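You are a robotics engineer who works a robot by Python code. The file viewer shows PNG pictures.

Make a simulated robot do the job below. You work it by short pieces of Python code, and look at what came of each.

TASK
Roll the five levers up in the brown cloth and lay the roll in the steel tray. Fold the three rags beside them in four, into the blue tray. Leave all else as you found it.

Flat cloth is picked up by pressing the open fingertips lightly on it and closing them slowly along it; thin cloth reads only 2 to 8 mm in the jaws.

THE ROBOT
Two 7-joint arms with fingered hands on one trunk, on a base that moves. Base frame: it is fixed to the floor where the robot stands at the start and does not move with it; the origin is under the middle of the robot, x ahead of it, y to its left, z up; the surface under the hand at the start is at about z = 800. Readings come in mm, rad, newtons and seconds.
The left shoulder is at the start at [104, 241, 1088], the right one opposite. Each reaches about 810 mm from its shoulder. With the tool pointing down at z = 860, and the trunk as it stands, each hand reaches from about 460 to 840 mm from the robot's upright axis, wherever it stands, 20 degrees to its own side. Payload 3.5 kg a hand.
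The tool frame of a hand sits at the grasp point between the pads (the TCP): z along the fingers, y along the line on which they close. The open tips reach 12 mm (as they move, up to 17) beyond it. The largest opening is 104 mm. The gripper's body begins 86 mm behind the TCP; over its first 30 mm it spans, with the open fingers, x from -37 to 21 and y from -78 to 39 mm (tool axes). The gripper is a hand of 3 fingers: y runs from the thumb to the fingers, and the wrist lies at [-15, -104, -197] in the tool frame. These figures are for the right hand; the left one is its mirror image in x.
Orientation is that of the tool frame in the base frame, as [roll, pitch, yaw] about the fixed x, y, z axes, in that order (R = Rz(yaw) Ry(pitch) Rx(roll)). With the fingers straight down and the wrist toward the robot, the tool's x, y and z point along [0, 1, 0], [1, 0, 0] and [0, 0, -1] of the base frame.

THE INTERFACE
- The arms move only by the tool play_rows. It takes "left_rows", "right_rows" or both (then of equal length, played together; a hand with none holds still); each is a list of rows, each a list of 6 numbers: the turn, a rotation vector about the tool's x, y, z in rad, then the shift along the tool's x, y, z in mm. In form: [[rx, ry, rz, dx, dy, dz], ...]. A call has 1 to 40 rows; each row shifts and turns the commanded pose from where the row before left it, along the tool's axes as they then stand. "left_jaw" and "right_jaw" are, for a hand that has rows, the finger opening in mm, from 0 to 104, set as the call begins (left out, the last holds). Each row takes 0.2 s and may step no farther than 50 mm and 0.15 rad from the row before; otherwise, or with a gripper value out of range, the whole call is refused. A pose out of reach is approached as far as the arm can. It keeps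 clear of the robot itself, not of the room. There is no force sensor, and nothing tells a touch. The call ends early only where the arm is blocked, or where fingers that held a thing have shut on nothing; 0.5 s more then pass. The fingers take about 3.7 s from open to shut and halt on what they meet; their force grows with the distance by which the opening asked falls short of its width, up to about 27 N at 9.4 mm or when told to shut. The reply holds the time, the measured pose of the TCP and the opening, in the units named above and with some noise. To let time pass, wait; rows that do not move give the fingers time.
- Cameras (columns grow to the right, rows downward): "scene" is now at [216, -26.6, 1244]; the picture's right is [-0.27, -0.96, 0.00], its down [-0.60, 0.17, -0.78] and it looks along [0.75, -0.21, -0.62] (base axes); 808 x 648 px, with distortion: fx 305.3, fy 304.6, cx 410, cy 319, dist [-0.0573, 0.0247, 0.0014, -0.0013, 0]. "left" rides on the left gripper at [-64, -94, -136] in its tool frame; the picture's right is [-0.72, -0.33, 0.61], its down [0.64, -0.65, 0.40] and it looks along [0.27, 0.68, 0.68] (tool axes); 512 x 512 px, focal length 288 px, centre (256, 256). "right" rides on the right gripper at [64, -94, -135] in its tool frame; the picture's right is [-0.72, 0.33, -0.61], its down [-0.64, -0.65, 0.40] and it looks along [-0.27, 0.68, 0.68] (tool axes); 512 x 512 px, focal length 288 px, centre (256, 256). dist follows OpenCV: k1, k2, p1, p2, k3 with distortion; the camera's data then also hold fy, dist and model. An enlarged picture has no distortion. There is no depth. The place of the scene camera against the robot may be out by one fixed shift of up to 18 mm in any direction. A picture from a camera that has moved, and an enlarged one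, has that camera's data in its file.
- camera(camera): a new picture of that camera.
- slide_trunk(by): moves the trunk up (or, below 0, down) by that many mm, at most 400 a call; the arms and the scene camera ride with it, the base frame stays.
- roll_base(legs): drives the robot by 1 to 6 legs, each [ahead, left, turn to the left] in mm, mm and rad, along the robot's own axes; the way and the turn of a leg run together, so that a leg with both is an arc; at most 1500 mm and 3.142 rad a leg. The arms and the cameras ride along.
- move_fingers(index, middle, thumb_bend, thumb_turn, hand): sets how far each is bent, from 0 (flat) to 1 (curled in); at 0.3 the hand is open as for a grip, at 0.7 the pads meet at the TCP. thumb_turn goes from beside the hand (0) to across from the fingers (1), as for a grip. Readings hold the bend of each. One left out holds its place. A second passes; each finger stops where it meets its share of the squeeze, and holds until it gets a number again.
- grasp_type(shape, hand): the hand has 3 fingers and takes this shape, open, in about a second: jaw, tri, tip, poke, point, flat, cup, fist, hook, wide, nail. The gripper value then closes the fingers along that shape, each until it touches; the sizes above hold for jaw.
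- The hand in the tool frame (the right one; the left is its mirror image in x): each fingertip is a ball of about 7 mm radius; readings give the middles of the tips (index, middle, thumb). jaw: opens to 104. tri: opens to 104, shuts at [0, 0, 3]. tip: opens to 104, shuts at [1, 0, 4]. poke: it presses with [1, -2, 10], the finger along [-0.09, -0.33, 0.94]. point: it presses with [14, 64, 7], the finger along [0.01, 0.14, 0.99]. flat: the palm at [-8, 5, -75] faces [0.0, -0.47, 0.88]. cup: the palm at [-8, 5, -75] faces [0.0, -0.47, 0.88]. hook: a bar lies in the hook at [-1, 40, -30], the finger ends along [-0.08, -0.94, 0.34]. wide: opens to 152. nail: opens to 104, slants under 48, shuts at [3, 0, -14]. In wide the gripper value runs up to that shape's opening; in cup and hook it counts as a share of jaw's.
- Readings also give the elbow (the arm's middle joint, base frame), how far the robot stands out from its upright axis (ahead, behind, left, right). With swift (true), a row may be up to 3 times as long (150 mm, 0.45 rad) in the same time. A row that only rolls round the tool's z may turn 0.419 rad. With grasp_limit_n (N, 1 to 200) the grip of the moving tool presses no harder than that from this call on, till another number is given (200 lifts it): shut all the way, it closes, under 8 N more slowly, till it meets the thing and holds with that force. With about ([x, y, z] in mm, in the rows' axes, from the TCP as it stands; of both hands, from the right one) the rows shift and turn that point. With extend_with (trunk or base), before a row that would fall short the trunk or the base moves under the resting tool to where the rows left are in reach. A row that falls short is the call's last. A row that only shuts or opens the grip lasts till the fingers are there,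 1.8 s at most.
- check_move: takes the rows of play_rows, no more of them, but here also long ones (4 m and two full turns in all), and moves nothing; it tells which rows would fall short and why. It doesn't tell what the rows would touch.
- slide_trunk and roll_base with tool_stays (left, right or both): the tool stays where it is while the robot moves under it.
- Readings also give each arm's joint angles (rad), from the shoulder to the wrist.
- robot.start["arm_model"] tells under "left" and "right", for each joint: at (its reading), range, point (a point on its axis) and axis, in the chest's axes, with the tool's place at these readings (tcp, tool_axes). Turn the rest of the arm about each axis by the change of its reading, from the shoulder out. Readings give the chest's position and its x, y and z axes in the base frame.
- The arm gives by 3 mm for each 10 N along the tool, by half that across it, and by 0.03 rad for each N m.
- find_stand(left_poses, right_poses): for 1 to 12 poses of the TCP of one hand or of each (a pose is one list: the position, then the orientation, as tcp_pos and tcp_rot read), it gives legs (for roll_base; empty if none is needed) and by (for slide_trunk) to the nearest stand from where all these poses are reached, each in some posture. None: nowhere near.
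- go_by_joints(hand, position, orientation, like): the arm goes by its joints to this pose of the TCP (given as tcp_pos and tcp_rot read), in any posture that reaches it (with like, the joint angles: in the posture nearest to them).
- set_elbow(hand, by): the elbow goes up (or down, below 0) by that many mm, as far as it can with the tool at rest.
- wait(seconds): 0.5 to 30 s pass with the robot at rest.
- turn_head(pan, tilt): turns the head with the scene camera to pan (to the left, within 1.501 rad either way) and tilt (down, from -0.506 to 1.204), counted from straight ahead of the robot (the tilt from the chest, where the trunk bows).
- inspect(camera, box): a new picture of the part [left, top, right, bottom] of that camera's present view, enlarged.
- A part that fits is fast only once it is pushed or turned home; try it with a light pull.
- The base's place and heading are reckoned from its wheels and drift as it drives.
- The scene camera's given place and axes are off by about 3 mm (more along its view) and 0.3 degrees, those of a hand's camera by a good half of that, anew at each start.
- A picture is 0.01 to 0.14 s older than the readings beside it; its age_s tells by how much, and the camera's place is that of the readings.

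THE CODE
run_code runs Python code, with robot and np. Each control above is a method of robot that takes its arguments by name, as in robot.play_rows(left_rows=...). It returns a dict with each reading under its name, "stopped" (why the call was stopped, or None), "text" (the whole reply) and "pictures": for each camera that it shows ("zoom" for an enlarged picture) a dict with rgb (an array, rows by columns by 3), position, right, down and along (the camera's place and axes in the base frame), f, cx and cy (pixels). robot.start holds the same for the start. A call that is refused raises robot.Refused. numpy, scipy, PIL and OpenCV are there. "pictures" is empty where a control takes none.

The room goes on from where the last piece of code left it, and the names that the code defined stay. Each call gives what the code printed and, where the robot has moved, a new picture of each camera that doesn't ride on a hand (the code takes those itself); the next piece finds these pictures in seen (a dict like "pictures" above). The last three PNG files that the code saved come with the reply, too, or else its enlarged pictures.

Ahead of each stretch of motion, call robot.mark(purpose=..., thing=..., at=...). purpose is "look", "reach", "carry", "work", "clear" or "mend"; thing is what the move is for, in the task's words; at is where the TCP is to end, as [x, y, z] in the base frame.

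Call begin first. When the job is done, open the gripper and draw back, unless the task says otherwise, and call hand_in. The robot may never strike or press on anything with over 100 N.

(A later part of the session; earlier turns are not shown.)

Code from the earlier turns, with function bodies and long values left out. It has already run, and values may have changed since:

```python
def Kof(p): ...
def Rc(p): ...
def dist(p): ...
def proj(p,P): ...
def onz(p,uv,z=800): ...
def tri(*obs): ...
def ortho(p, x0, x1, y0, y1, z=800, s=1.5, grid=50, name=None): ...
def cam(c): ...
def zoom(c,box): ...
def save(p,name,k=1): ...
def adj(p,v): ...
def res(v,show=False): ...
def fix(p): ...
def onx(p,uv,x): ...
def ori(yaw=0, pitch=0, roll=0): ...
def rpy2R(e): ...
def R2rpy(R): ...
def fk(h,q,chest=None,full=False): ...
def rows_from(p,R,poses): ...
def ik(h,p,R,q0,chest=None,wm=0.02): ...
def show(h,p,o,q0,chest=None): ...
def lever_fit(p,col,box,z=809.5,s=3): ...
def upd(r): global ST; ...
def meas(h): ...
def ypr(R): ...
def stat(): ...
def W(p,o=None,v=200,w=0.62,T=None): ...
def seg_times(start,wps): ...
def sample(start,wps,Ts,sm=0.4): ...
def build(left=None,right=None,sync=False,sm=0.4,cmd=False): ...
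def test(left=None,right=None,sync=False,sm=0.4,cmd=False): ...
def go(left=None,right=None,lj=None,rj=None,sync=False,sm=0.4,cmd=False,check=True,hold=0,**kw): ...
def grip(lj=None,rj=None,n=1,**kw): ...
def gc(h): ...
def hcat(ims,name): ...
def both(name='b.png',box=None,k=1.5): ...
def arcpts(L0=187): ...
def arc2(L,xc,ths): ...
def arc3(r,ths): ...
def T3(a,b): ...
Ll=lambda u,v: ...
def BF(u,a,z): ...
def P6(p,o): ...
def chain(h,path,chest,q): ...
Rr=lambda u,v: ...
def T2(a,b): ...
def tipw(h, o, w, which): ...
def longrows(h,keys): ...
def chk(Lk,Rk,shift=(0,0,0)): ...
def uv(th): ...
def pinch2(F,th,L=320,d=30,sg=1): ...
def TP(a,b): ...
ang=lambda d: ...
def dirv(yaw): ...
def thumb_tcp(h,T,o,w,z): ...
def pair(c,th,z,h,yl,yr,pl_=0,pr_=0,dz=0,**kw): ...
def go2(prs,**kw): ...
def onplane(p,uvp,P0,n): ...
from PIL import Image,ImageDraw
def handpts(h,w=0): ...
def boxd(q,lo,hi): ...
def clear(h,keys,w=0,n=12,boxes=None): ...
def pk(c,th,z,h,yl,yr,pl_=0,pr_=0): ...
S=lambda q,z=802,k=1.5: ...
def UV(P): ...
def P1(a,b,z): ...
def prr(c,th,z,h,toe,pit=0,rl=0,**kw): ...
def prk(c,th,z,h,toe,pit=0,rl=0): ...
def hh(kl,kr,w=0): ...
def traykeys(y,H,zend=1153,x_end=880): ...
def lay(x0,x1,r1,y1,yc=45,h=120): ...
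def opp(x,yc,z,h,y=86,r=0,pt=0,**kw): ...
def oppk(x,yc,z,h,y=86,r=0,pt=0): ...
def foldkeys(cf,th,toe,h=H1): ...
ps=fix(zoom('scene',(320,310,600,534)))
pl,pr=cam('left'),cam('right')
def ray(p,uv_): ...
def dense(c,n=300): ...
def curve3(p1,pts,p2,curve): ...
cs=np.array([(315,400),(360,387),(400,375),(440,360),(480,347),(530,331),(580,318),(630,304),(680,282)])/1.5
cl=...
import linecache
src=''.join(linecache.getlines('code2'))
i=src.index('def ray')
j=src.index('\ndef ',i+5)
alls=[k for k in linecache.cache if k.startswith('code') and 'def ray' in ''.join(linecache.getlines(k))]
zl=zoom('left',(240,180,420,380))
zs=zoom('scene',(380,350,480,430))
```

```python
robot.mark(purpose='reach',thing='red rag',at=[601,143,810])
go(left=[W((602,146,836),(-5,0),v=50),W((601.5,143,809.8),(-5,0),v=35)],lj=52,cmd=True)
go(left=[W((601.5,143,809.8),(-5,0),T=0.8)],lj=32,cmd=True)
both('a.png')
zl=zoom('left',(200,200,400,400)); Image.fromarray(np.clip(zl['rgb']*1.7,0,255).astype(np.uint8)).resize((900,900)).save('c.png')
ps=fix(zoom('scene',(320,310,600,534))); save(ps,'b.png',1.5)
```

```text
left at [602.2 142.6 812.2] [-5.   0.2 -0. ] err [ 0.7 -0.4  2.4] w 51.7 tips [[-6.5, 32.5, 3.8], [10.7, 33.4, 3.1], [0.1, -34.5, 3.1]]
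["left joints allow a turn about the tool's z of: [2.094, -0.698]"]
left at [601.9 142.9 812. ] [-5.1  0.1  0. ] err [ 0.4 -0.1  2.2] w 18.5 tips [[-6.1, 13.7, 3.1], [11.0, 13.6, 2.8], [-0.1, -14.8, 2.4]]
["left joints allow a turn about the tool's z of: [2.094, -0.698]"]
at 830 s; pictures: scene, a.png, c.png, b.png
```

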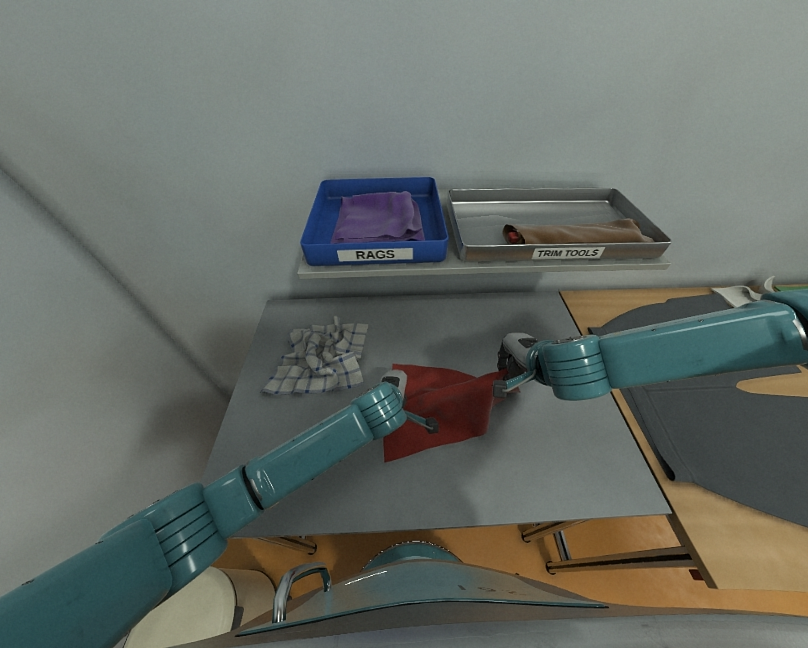

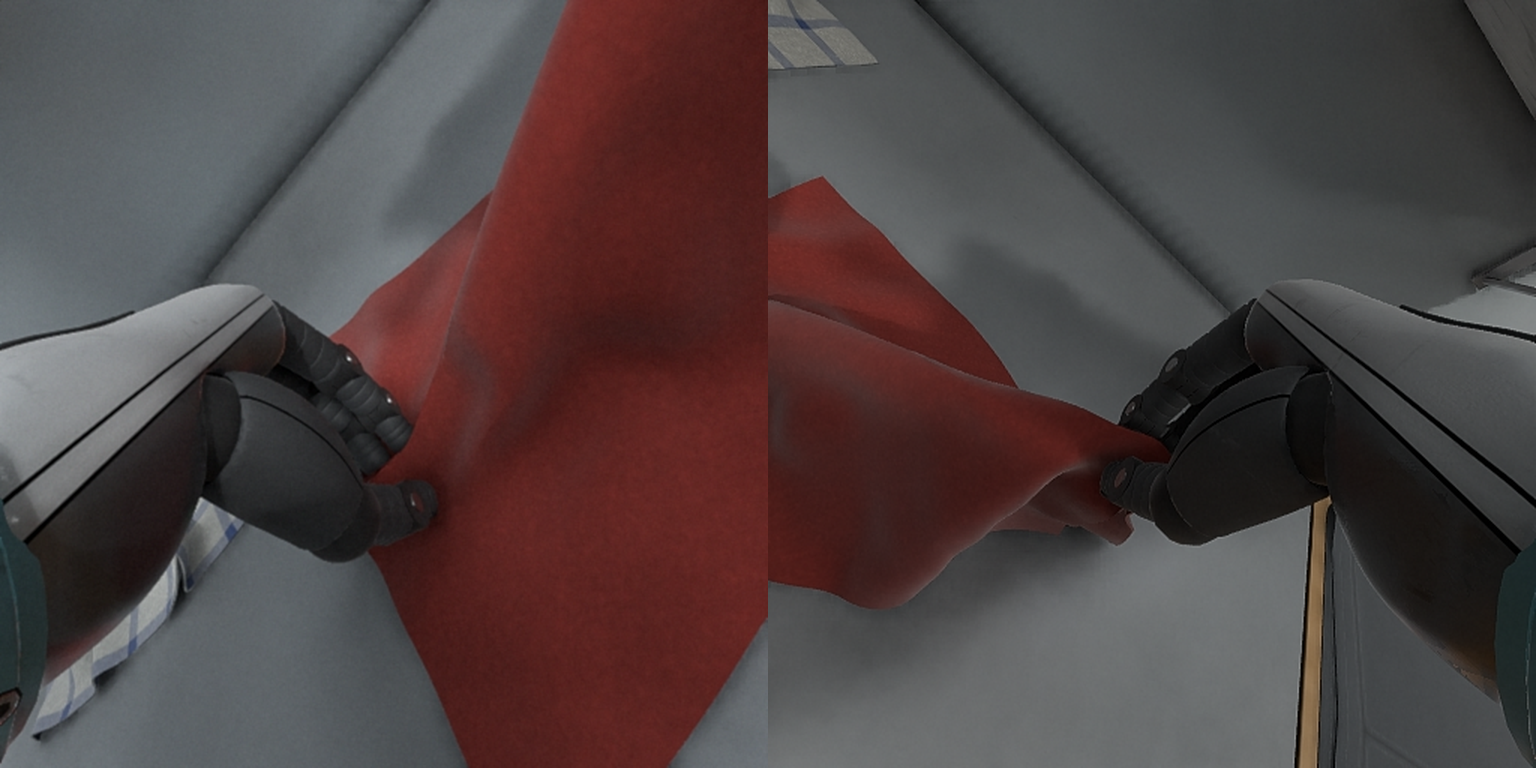

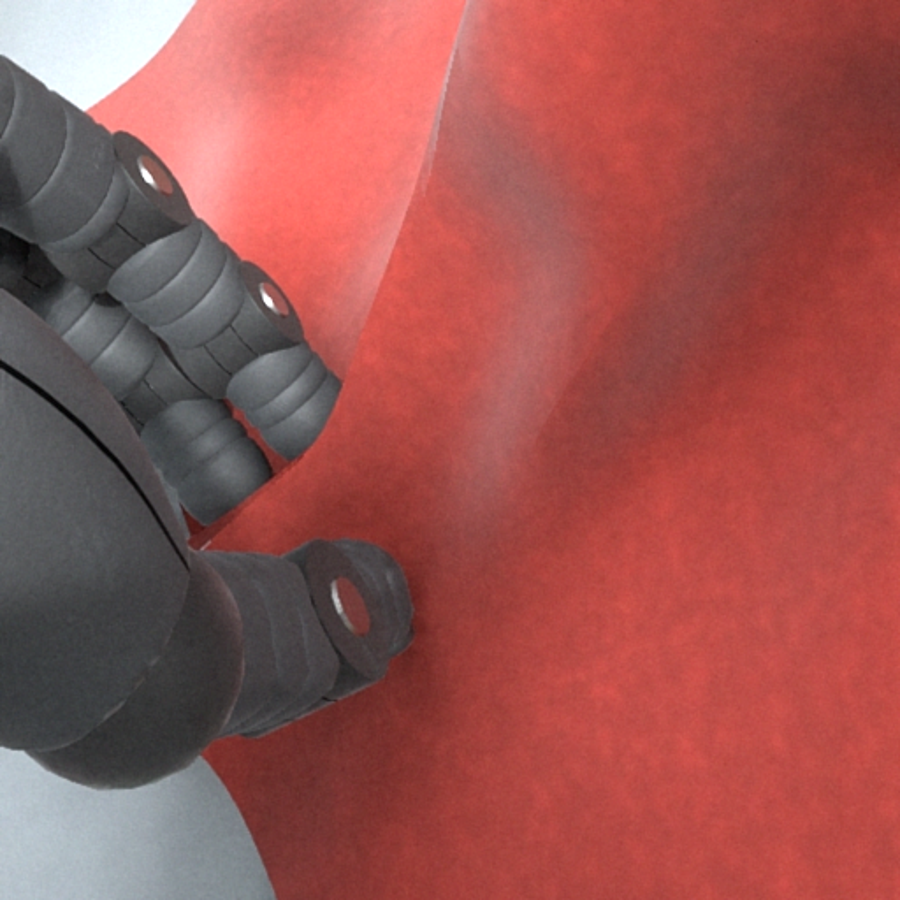

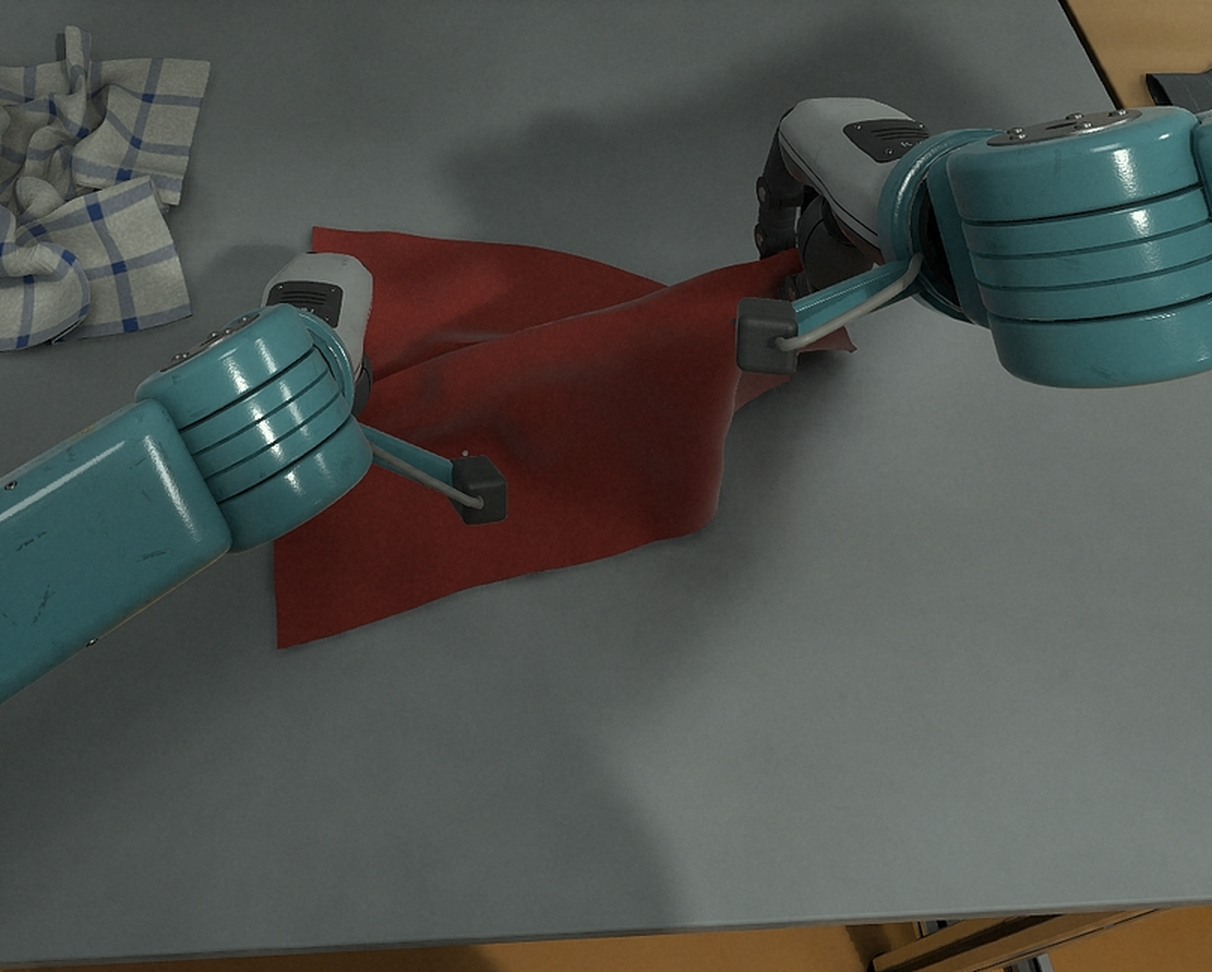

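```python
go(left=[W((601.5,143,810.3),(-5,0),T=1.0)],lj=0,cmd=True)
robot.mark(purpose='work',thing='red rag',at=[601,152,860])
go(left=[W((601,152,860),(-5,0),v=60)],cmd=True)
both('a.png')
ps=fix(zoom('scene',(320,310,600,534))); save(ps,'b.png',1.5)
```

```text
left at [602. 143. 812.] [-5.  0.  0.] err [0.5 0.  1.7] w 6.6 tips [[-5.0, 7.8, 3.1], [11.0, 7.4, 2.9], [-1.1, -7.1, 0.7]]
["left joints allow a turn about the tool's z of: [2.094, -0.698]"]
left at [600.6 152.2 860.1] [-5.  -0.1  0.1] err [-0.4  0.2  0.1] w 2.6 tips [[-7.7, 6.8, 3.4], [11.2, 7.2, 4.2], [-0.9, -7.6, 2.4]]
["left joints allow a turn about the tool's z of: [2.443, -0.873]"]
at 836 s; pictures: scene, a.png, b.png
```

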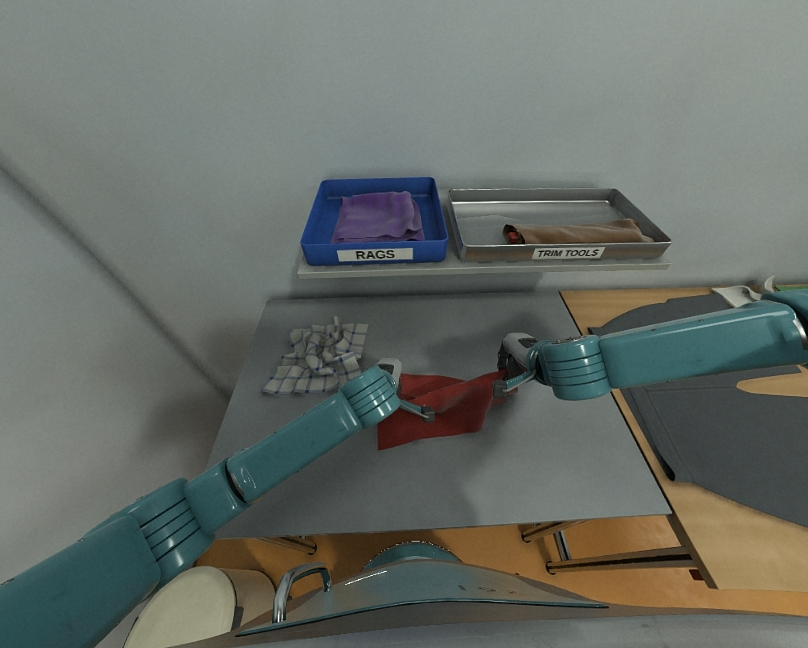

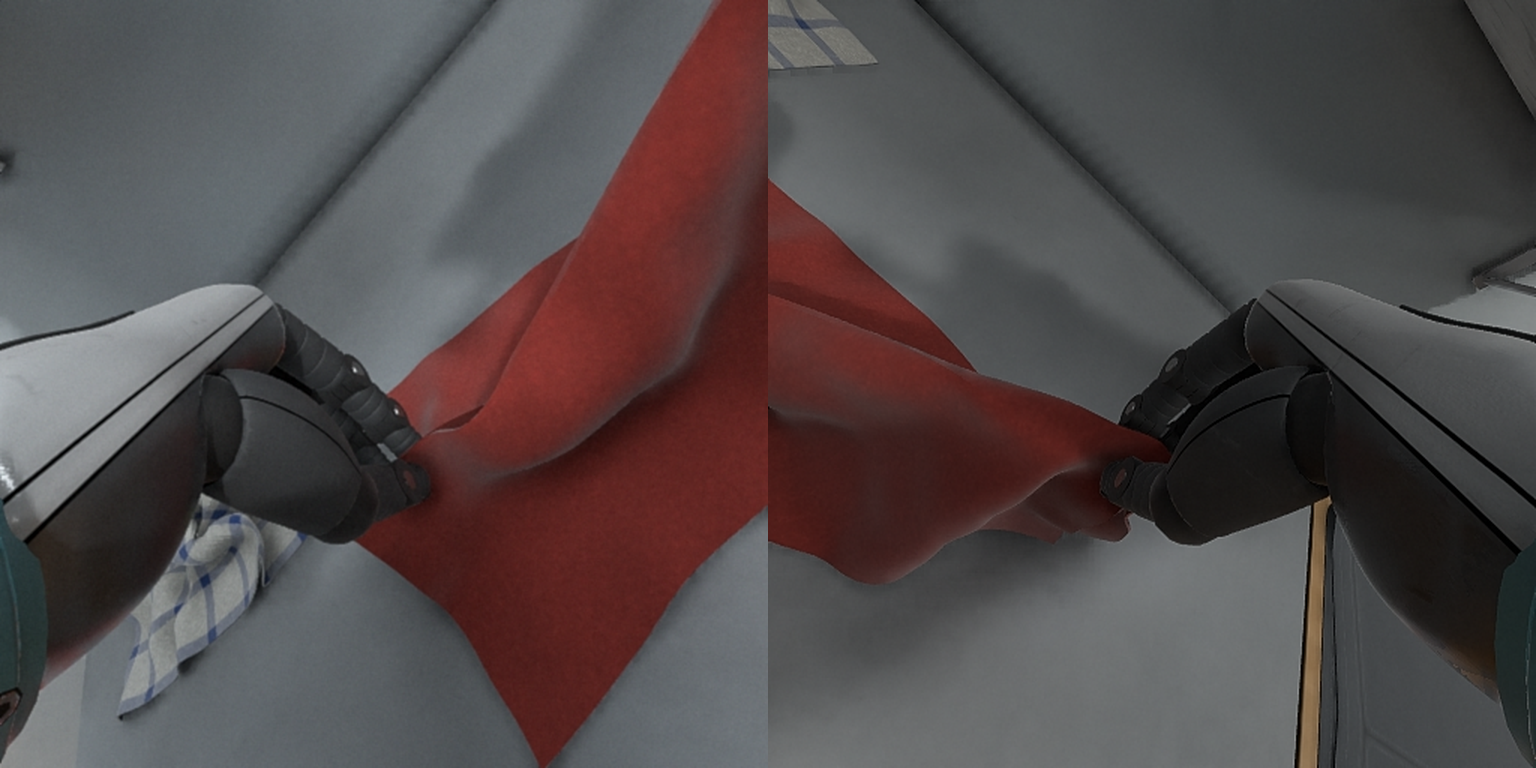

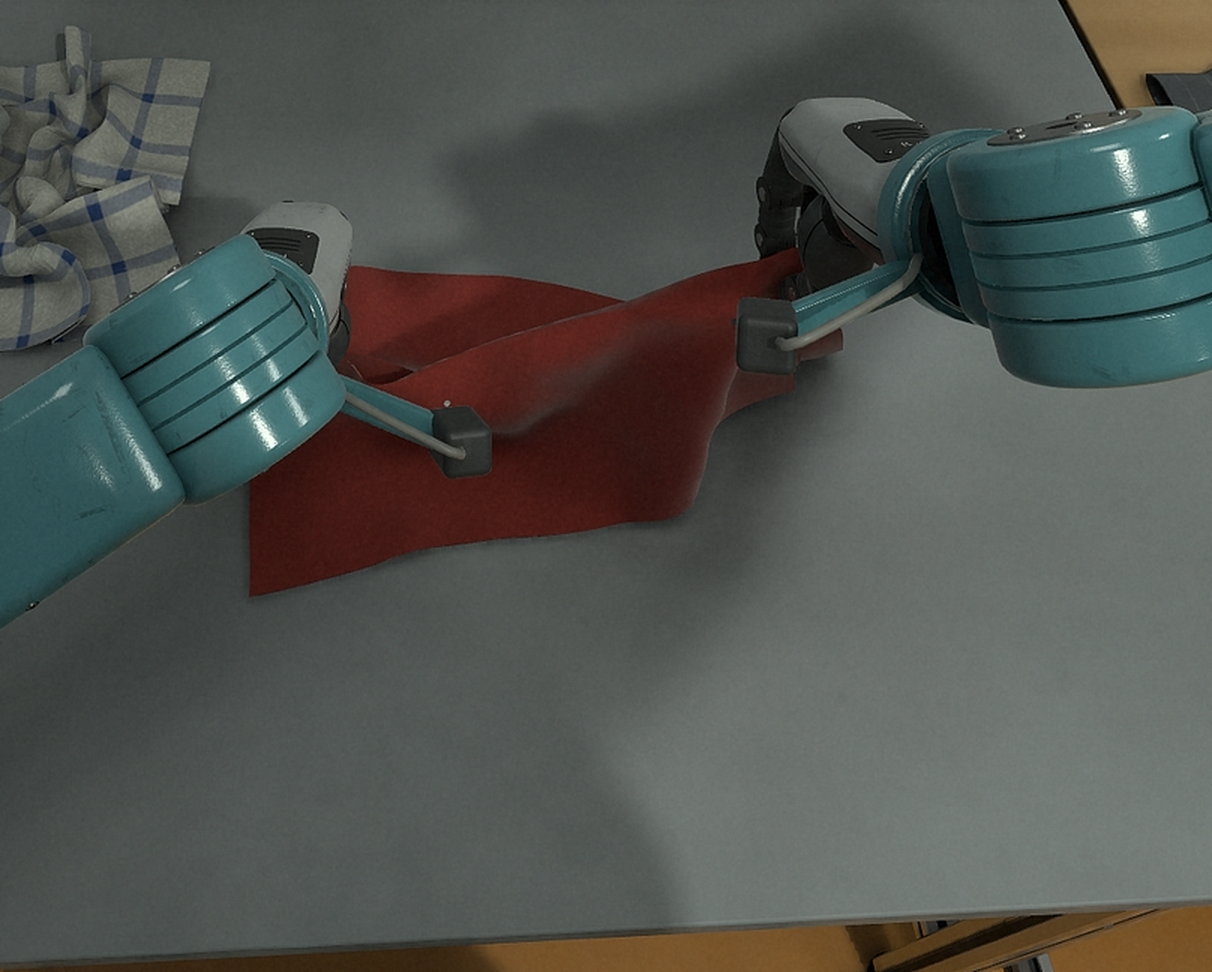

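```python
H1=127
def p2k(c,th,z,h=47,toe=16,rl=2,rr=9):
    u,v=uv(th); c=np.array([c[0],c[1],z],float)
    return (c+h*v,(th-toe,0,-rl)),(c-h*v,(th+toe,0,rr))
for th,cf,toe in ((15,(495,30),5),(20,(500,25),8),(25,(505,20),10),(10,(485,35),5)):
  for dd in (-15,15):
    K=[prk((605,35),0,972,H1,4,15)]+foldkeys(cf,th,toe,H1)
    u,v=uv(th); c2=np.array([*cf,0])+(72+dd)*u
    K2=[prk(np.array([*cf,0])+10*u,th,880,H1,toe,10),prk(c2,th-50,880,95,16,0,4),p2k(c2,th-90,850,55),p2k(c2,th-90,810),p2k(c2,th-90,965),prk((570,100),(th-90)/2,1010,47,16,8,5.5),prk((570,130),0,1100,47,16,15,5.5)]
    KK=K+K2
    print(th,dd,clear('right',[k[1] for k in K])[0],hh(*K2[3],46),chk([k[0] for k in KK],[k[1] for k in KK])[:220].split('left fingertips')[0].replace('\n',' | '))
```

```text
15 -15 32 5 left hand would fall short: row 7 (row 7: the arm would meet the robot's body; short by 16.0 mm and 0.017 rad; another posture of the arm reaches the last pose; with extend_with the robot looks for a place from which the
15 15 32 5 left hand would fall short: row 7 (row 7: the arm would meet the robot's body; short by 16.0 mm and 0.017 rad; another posture of the arm reaches the last pose; with extend_with the robot looks for a place from which the
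20 -15 28 5 left hand would fall short: row 7 (row 7: the arm would meet the robot's body; short by 26.0 mm and 0.035 rad; another posture of the arm reaches the last pose; with extend_with the robot looks for a place from which the
20 15 28 5 left hand would fall short: row 7 (row 7: the arm would meet the robot's body; short by 26.0 mm and 0.035 rad; another posture of the arm reaches the last pose; with extend_with the robot looks for a place from which the
25 -15 25 5 left hand would fall short: row 7, 8 (row 7: the arm would meet the robot's body; short by 34.0 mm and 0.052 rad; another posture of the arm reaches the last pose; with extend_with the robot looks for a place from which 
25 15 25 5 left hand would fall short: row 7 (row 7: the arm would meet the robot's body; short by 34.0 mm and 0.052 rad; another posture of the arm reaches the last pose; with extend_with the robot looks for a place from which the
10 -15 43 5 left hand would fall short: row 7 (row 7: the arm would meet the robot's body; short by 9.0 mm and 0.017 rad; another posture of the arm reaches the last pose; with extend_with the robot looks for a place from which the 
10 15 43 5 left hand would fall short: row 7 (row 7: the arm would meet the robot's body; short by 9.0 mm and 0.017 rad; another posture of the arm reaches the last pose; with extend_with the robot looks for a place from which the
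at 839 s; pictures: scene
```

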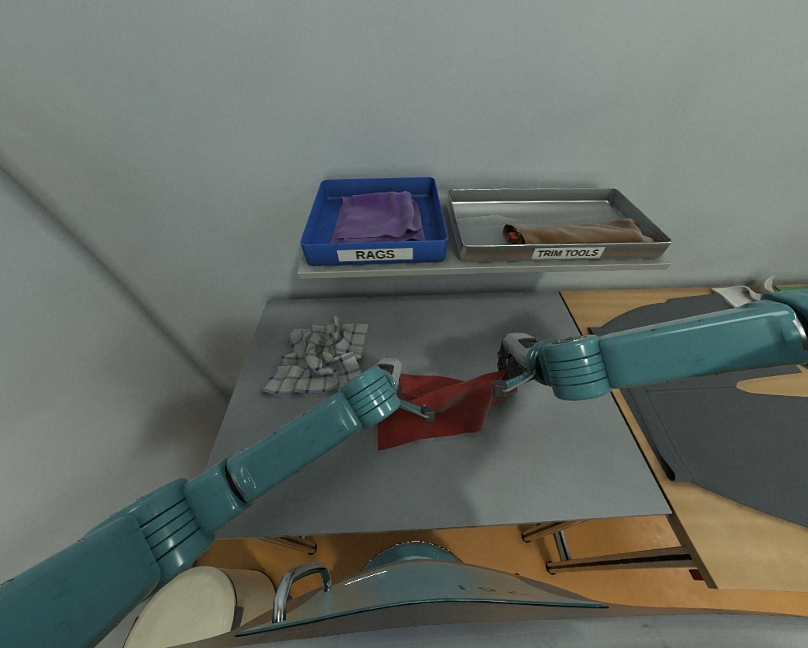

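```python
robot.mark(purpose='work',thing='red rag',at=[612,162,975])
go2([prr((612,35),3,975,H1,4,18,v=80)],cmd=True)
r=upd(robot.set_elbow(hand='left',by=170)); print(r['stopped']); stat()
both('a.png')
ps=fix(zoom('scene',(320,290,600,514))); save(ps,'b.png',1.5)
for th,cf,toe in ((15,(495,30),5),(20,(505,25),8),(25,(515,20),10),(10,(490,35),5)):
  for dd in (-15,15):
    K=foldkeys(cf,th,toe,H1)
    u,v=uv(th); c2=np.array([*cf,0])+(72+dd)*u
    K2=[prk(np.array([*cf,0])+10*u,th,880,H1,toe,10),prk(c2,th-50,880,95,16,0,4),p2k(c2,th-90,850,55),p2k(c2,th-90,810),p2k(c2,th-90,965),prk((570,100),(th-90)/2,1010,47,16,8,5.5),prk((570,130),0,1100,47,16,15,5.5)]
    KK=K+K2
    print(th,dd,clear('right',[k[1] for k in K])[0],hh(*K2[3],46),chk([k[0] for k in KK],[k[1] for k in KK])[:150].split('left fingertips')[0].replace('\n',' | '))
```

```text
left at [605.4 162.4 975.2] [-1.  18.1  0.1] err [0.  0.6 0.2] w 1.3 tips [[-6.3, 8.9, 5.3], [11.2, 7.2, 4.2], [-3.5, -6.1, 1.3]]
right at [618.2 -91.9 975. ] [ 6.9 18.   0.1] err [-0.4 -0.1  0. ] w 3.7 tips [[6.8, 7.7, 4.2], [-12.7, 5.6, 3.3], [0.9, -5.7, 1.0]]
["left joints allow a turn about the tool's z of: [4.712, -0.873]", "right joints allow a turn about the tool's z of: [1.745, -5.76]"]
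None
left [605.1 162.2 974.6] [-1.  18.1  0.1] w 1.3 tips [[-6.3, 8.9, 5.3], [10.4, 7.4, 4.8], [-3.1, -5.6, 1.1]] q [1.367, 0.353, -1.963, 2.042, 0.185, -1.578, 1.937] elb [482.0, 441.0, 1223.0]
right [618.1 -91.8 974.8] [ 6.9 18.   0.1] w 3.7 tips [[6.8, 7.7, 4.2], [-12.7, 5.6, 3.3], [0.9, -5.7, 1.0]] q [1.506, 0.981, -2.143, 2.203, -0.035, -1.051, 1.826] elb [388.0, -357.0, 1271.0]
t 843.9 base [160.2, 117.2, 0.001] chest [182.6, 120.8, 1311.0] [0.9983, 0.0009, -0.0589] trunk [-405.0, 349.0]
15 -15 32 5 left hand would fall short: row 6 (row 6: the arm would meet the robot's body; short by 18.0 mm and 0.035 rad; another posture of the arm reaches the 
15 15 32 5 left hand would fall short: row 6 (row 6: the arm would meet the robot's body; short by 18.0 mm and 0.035 rad; another posture of the arm reaches the 
20 -15 29 5 left hand would fall short: row 6 (row 6: the arm would meet the robot's body; short by 20.0 mm and 0.035 rad; another posture of the arm reaches the 
20 15 29 5 left hand would fall short: row 6 (row 6: the arm would meet the robot's body; short by 20.0 mm and 0.035 rad; another posture of the arm reaches the 
25 -15 29 5 left hand would fall short: row 6 (row 6: the arm would meet the robot's body; short by 20.0 mm and 0.035 rad; another posture of the arm reaches the 
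25 15 29 5 left hand would fall short: row 6 (row 6: the arm would meet the robot's body; short by 20.0 mm and 0.035 rad; another posture of the arm reaches the 
10 -15 40 5 right hand would fall short: row 10 (row 10: joint 6, 7 at its end (1 is at the shoulder); short by 40.0 mm and 0.0 rad; another posture of the arm re
10 15 40 5 every row is in reach |
at 849 s; pictures: scene, a.png, b.png
```

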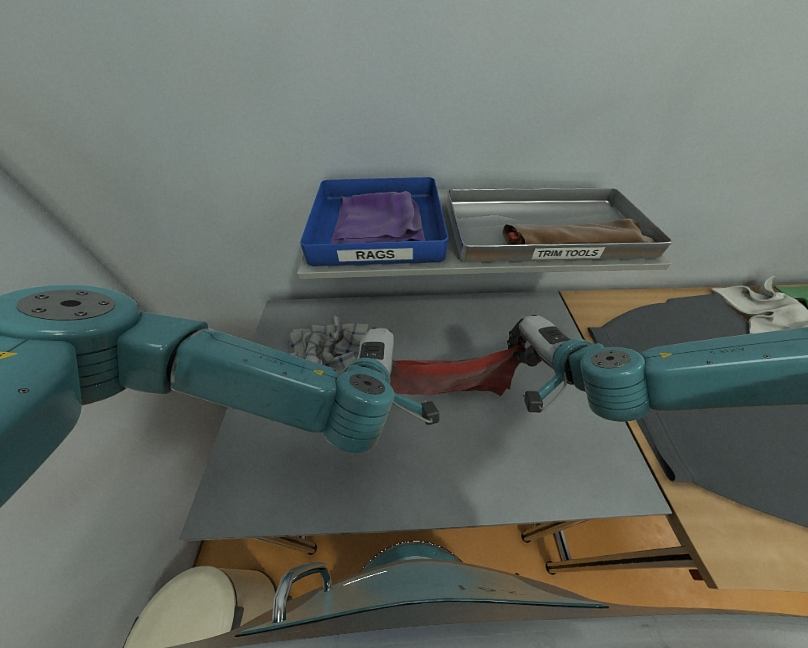

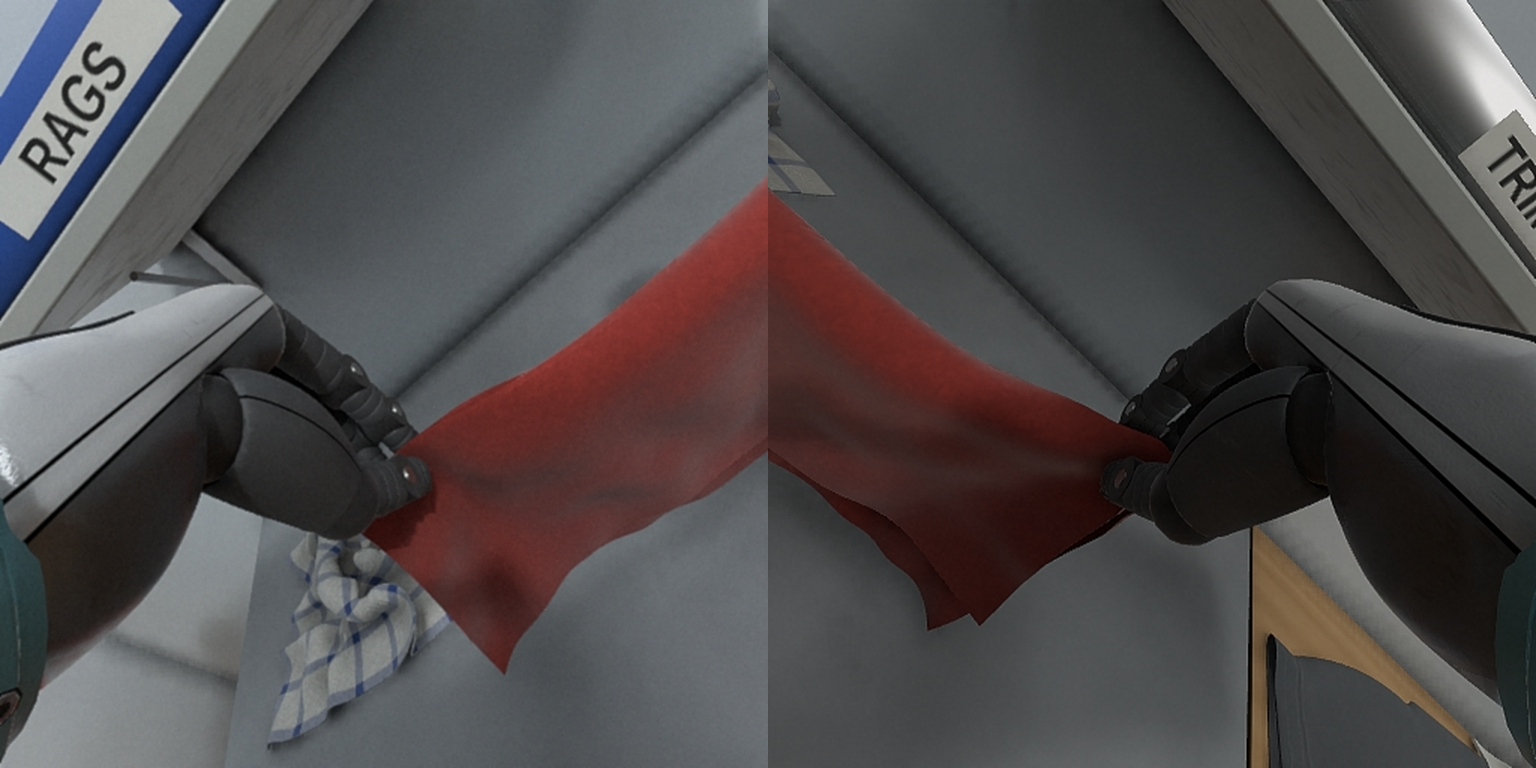

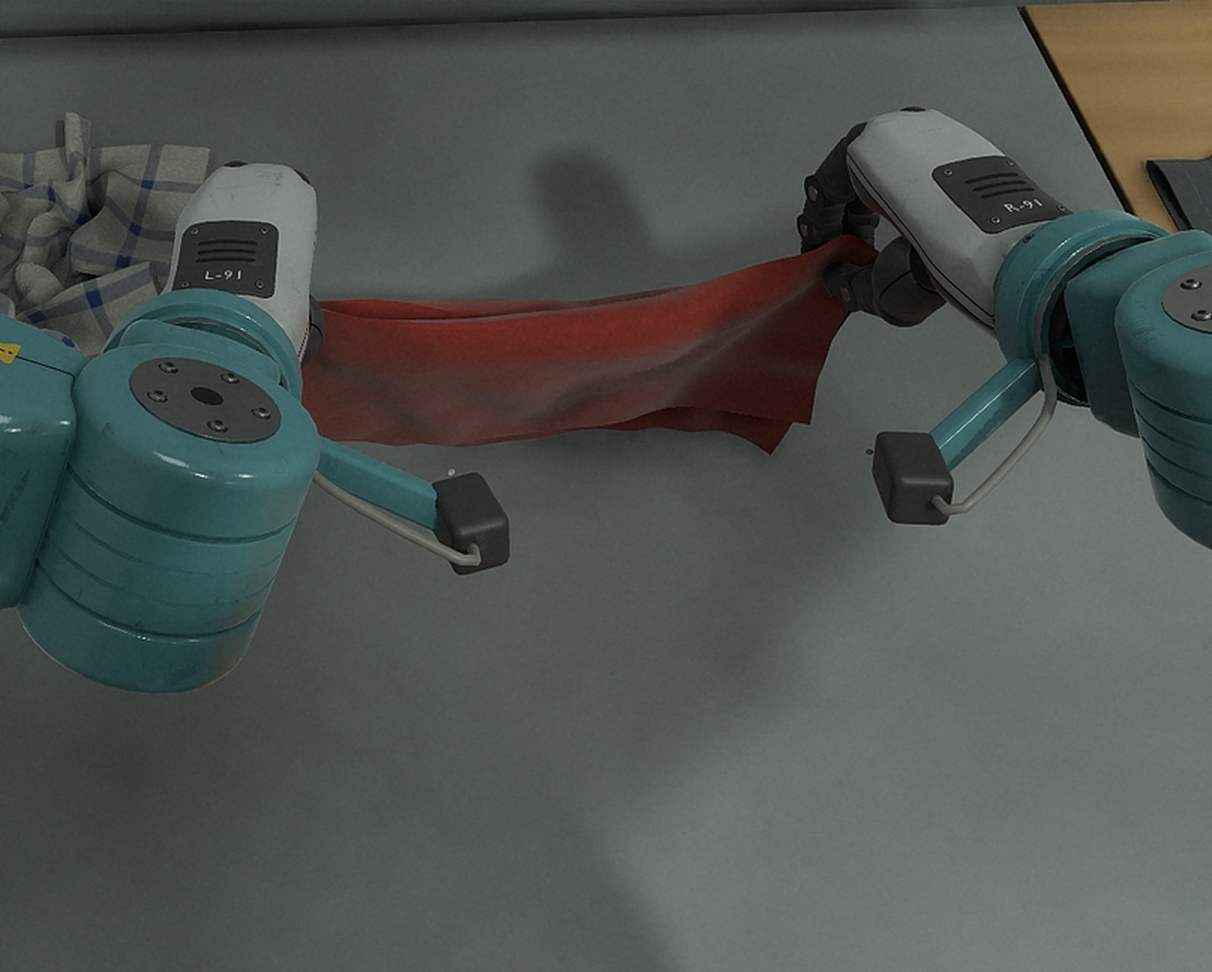

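```python
def foldkeys(cf,th,toe,h=H1,pe=8):
    u,v=uv(th); cf=np.array([cf[0],cf[1],0.])
    return [prk(cf+178*u,th,968,h,toe,38),prk(cf+168*u,th,946,h,toe,38),prk(cf+122*u,th,916,h,toe,36),prk(cf+60*u,th,864,h,toe,24),prk(cf+15*u,th,824,h,toe,pe)]
for th,cf,toe in ((15,(508,28),6),(20,(515,20),8),(25,(520,10),10),(30,(525,0),12)):
  for dd in (-15,0,15):
    K=foldkeys(cf,th,toe,H1)
    u,v=uv(th); c2=np.array([*cf,0])+(70+dd)*u
    K2=[prk(np.array([*cf,0])+12*u,th,880,H1,toe,6),prk(c2,th-50,880,95,16,0,4),p2k(c2,th-90,850,55),p2k(c2,th-90,810),p2k(c2,th-90,965),prk((570,100),(th-90)/2,1010,47,16,8,5.5),prk((570,130),0,1100,47,16,15,5.5)]
    KK=K+K2
    print(th,dd,clear('right',[k[1] for k in K])[0],chk([k[0] for k in KK],[k[1] for k in KK])[:130].split('left fingertips')[0].replace('\n',' | '))
```

```text
15 -15 30 every row is in reach | 
15 0 30 every row is in reach | 
15 15 30 every row is in reach | 
20 -15 29 every row is in reach | 
20 0 29 every row is in reach | 
20 15 29 every row is in reach | 
25 -15 29 every row is in reach | 
25 0 29 every row is in reach | 
25 15 29 every row is in reach | 
30 -15 29 every row is in reach | 
30 0 29 every row is in reach | 
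30 15 29 every row is in reach |
at 855 s; pictures: scene
```

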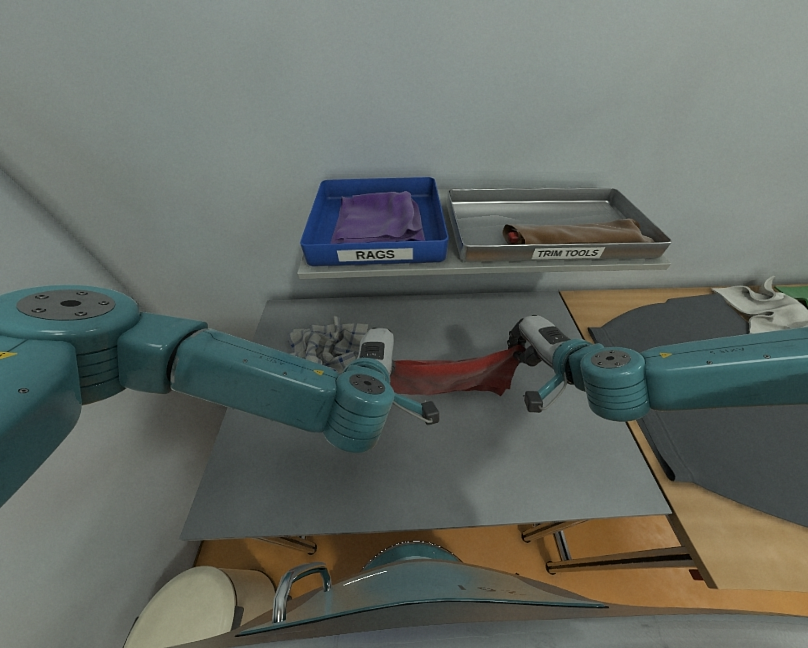

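```python
th,cf,toe=28,(523,-10),10
K=foldkeys(cf,th,toe,H1); u,v=uv(th); c2=np.array([*cf,0])+72*u
K2=[prk(np.array([*cf,0])+12*u,th,880,H1,toe,6),prk(c2,th-50,880,95,16,0,4),p2k(c2,th-90,850,55),p2k(c2,th-90,810),p2k(c2,th-90,965)]
t=chk([k[0] for k in K+K2],[k[1] for k in K+K2]); print(t[:120], clear('right',[k[1] for k in K]))
assert 'every row' in t
robot.mark(purpose='work',thing='red rag',at=np.round(K[-1][0][0]).tolist())
vs=(120,60,90,90,70)
go(left=[W(*k[0],v=s) for k,s in zip(K,vs)],right=[W(*k[1],v=s) for k,s in zip(K,vs)],sync=True)
both('a.png')
ps=fix(zoom('scene',(320,310,600,534))); save(ps,'b.png',1.5)
```

```text
every row is in reach
left fingertips at the last pose, as now bent (base frame): [[624.0, 35.0, 961.0], [640.0, 41.0, 9 (29, 7, array([740., -39., 968.]))
left at [475.7 108.5 825.2] [17.9  7.8 -0.1] err [-0.9 -0.7  1.2] w 1.1 tips [[-6.3, 8.9, 5.3], [10.8, 7.2, 3.8], [-1.5, -6.1, 2.4]]
right at [ 596.3 -115.5  824.5] [38.1  8.1  0. ] err [ 0.4 -0.4  0.5] w 3.7 tips [[6.8, 7.7, 4.2], [-12.3, 6.0, 1.9], [0.9, -5.7, 1.0]]
["left joints allow a turn about the tool's z of: [2.094, -0.524]", "right joints allow a turn about the tool's z of: [3.316, -5.061]"]
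at 863 s; pictures: scene, a.png, b.png
```

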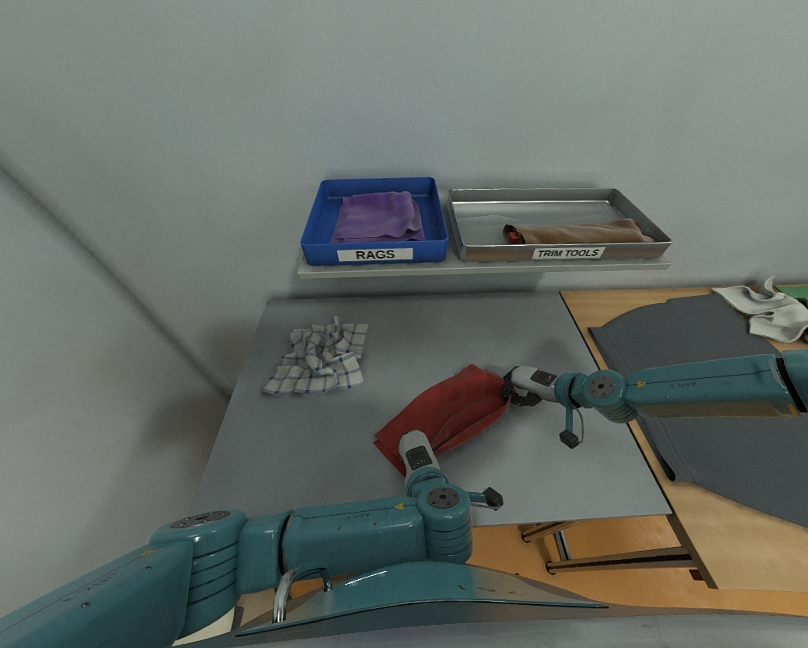

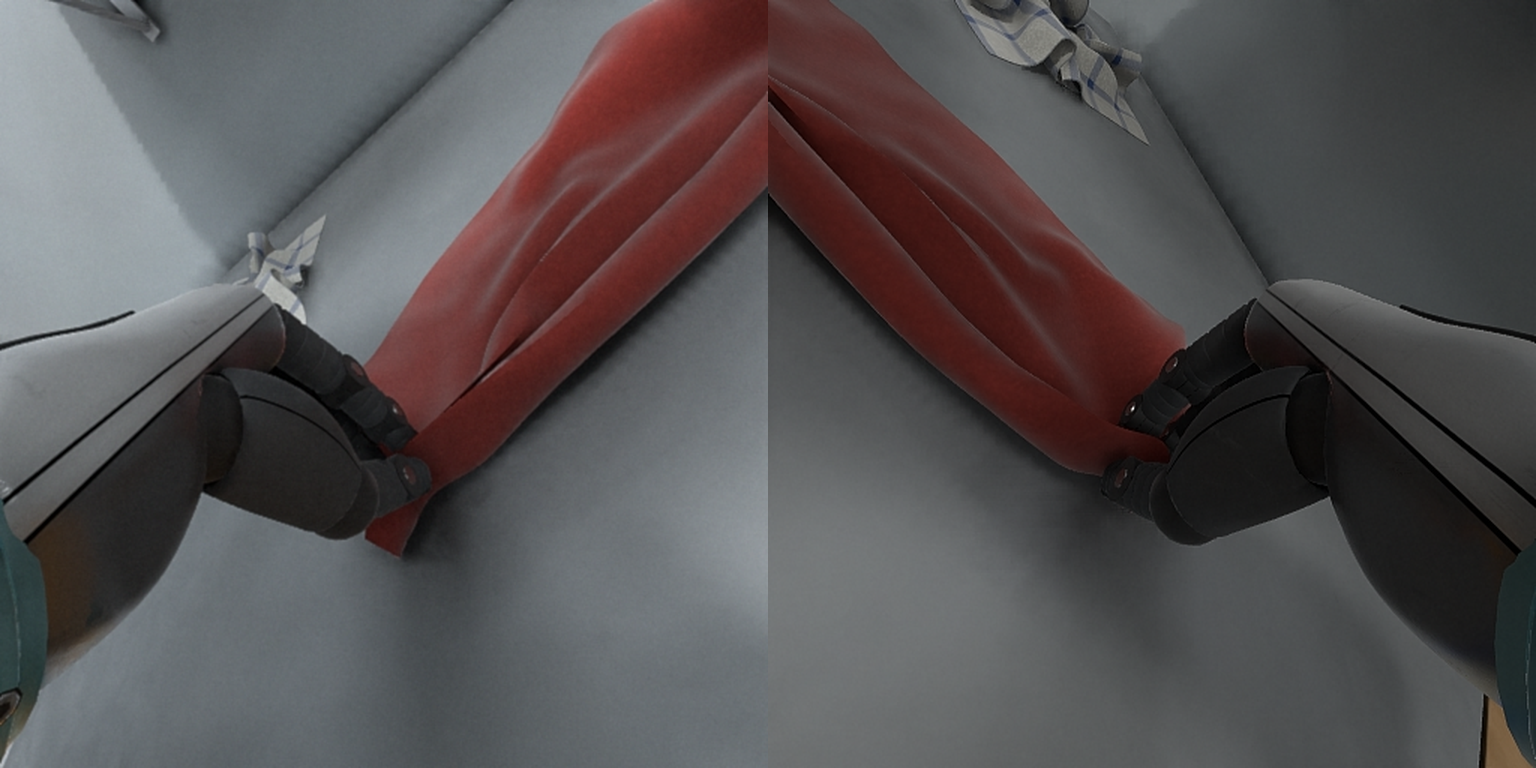

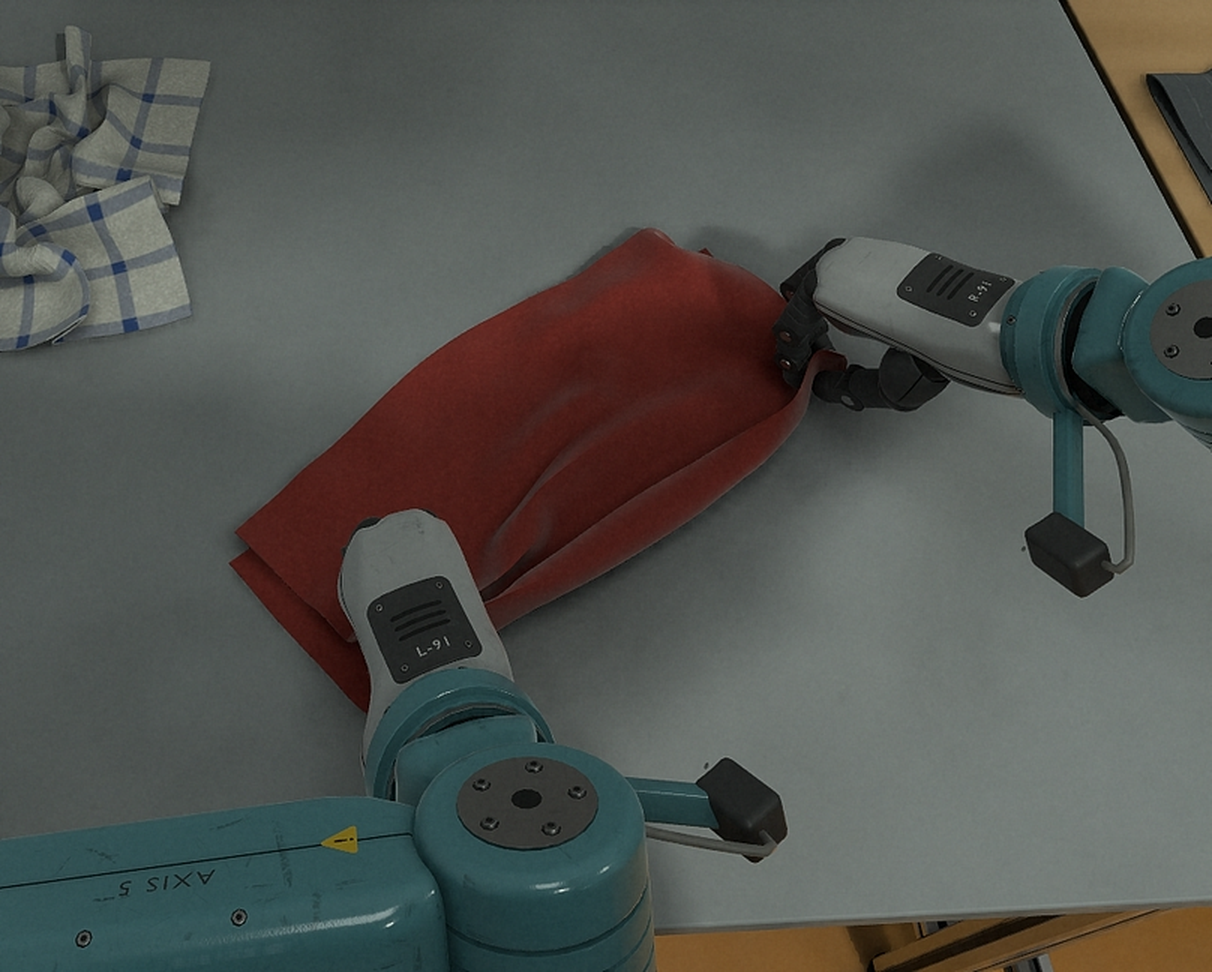

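```python
def br(p,g,name,size=(1212,972)):
    Image.fromarray(np.clip(p['rgb']*float(g),0,255).astype(np.uint8)).resize(size,Image.LANCZOS).save(name)
zs=fix(zoom('scene',(410,350,530,446))); br(zs,1.8,'a.png')
zr=zoom('right',(0,0,320,320)); br(zr,1.7,'b.png',(960,960))
ortho(ps,400,780,-180,240,z=803,s=2.4,name='c.png')
```

```text
at 863 s; pictures: a.png, b.png, c.png
```

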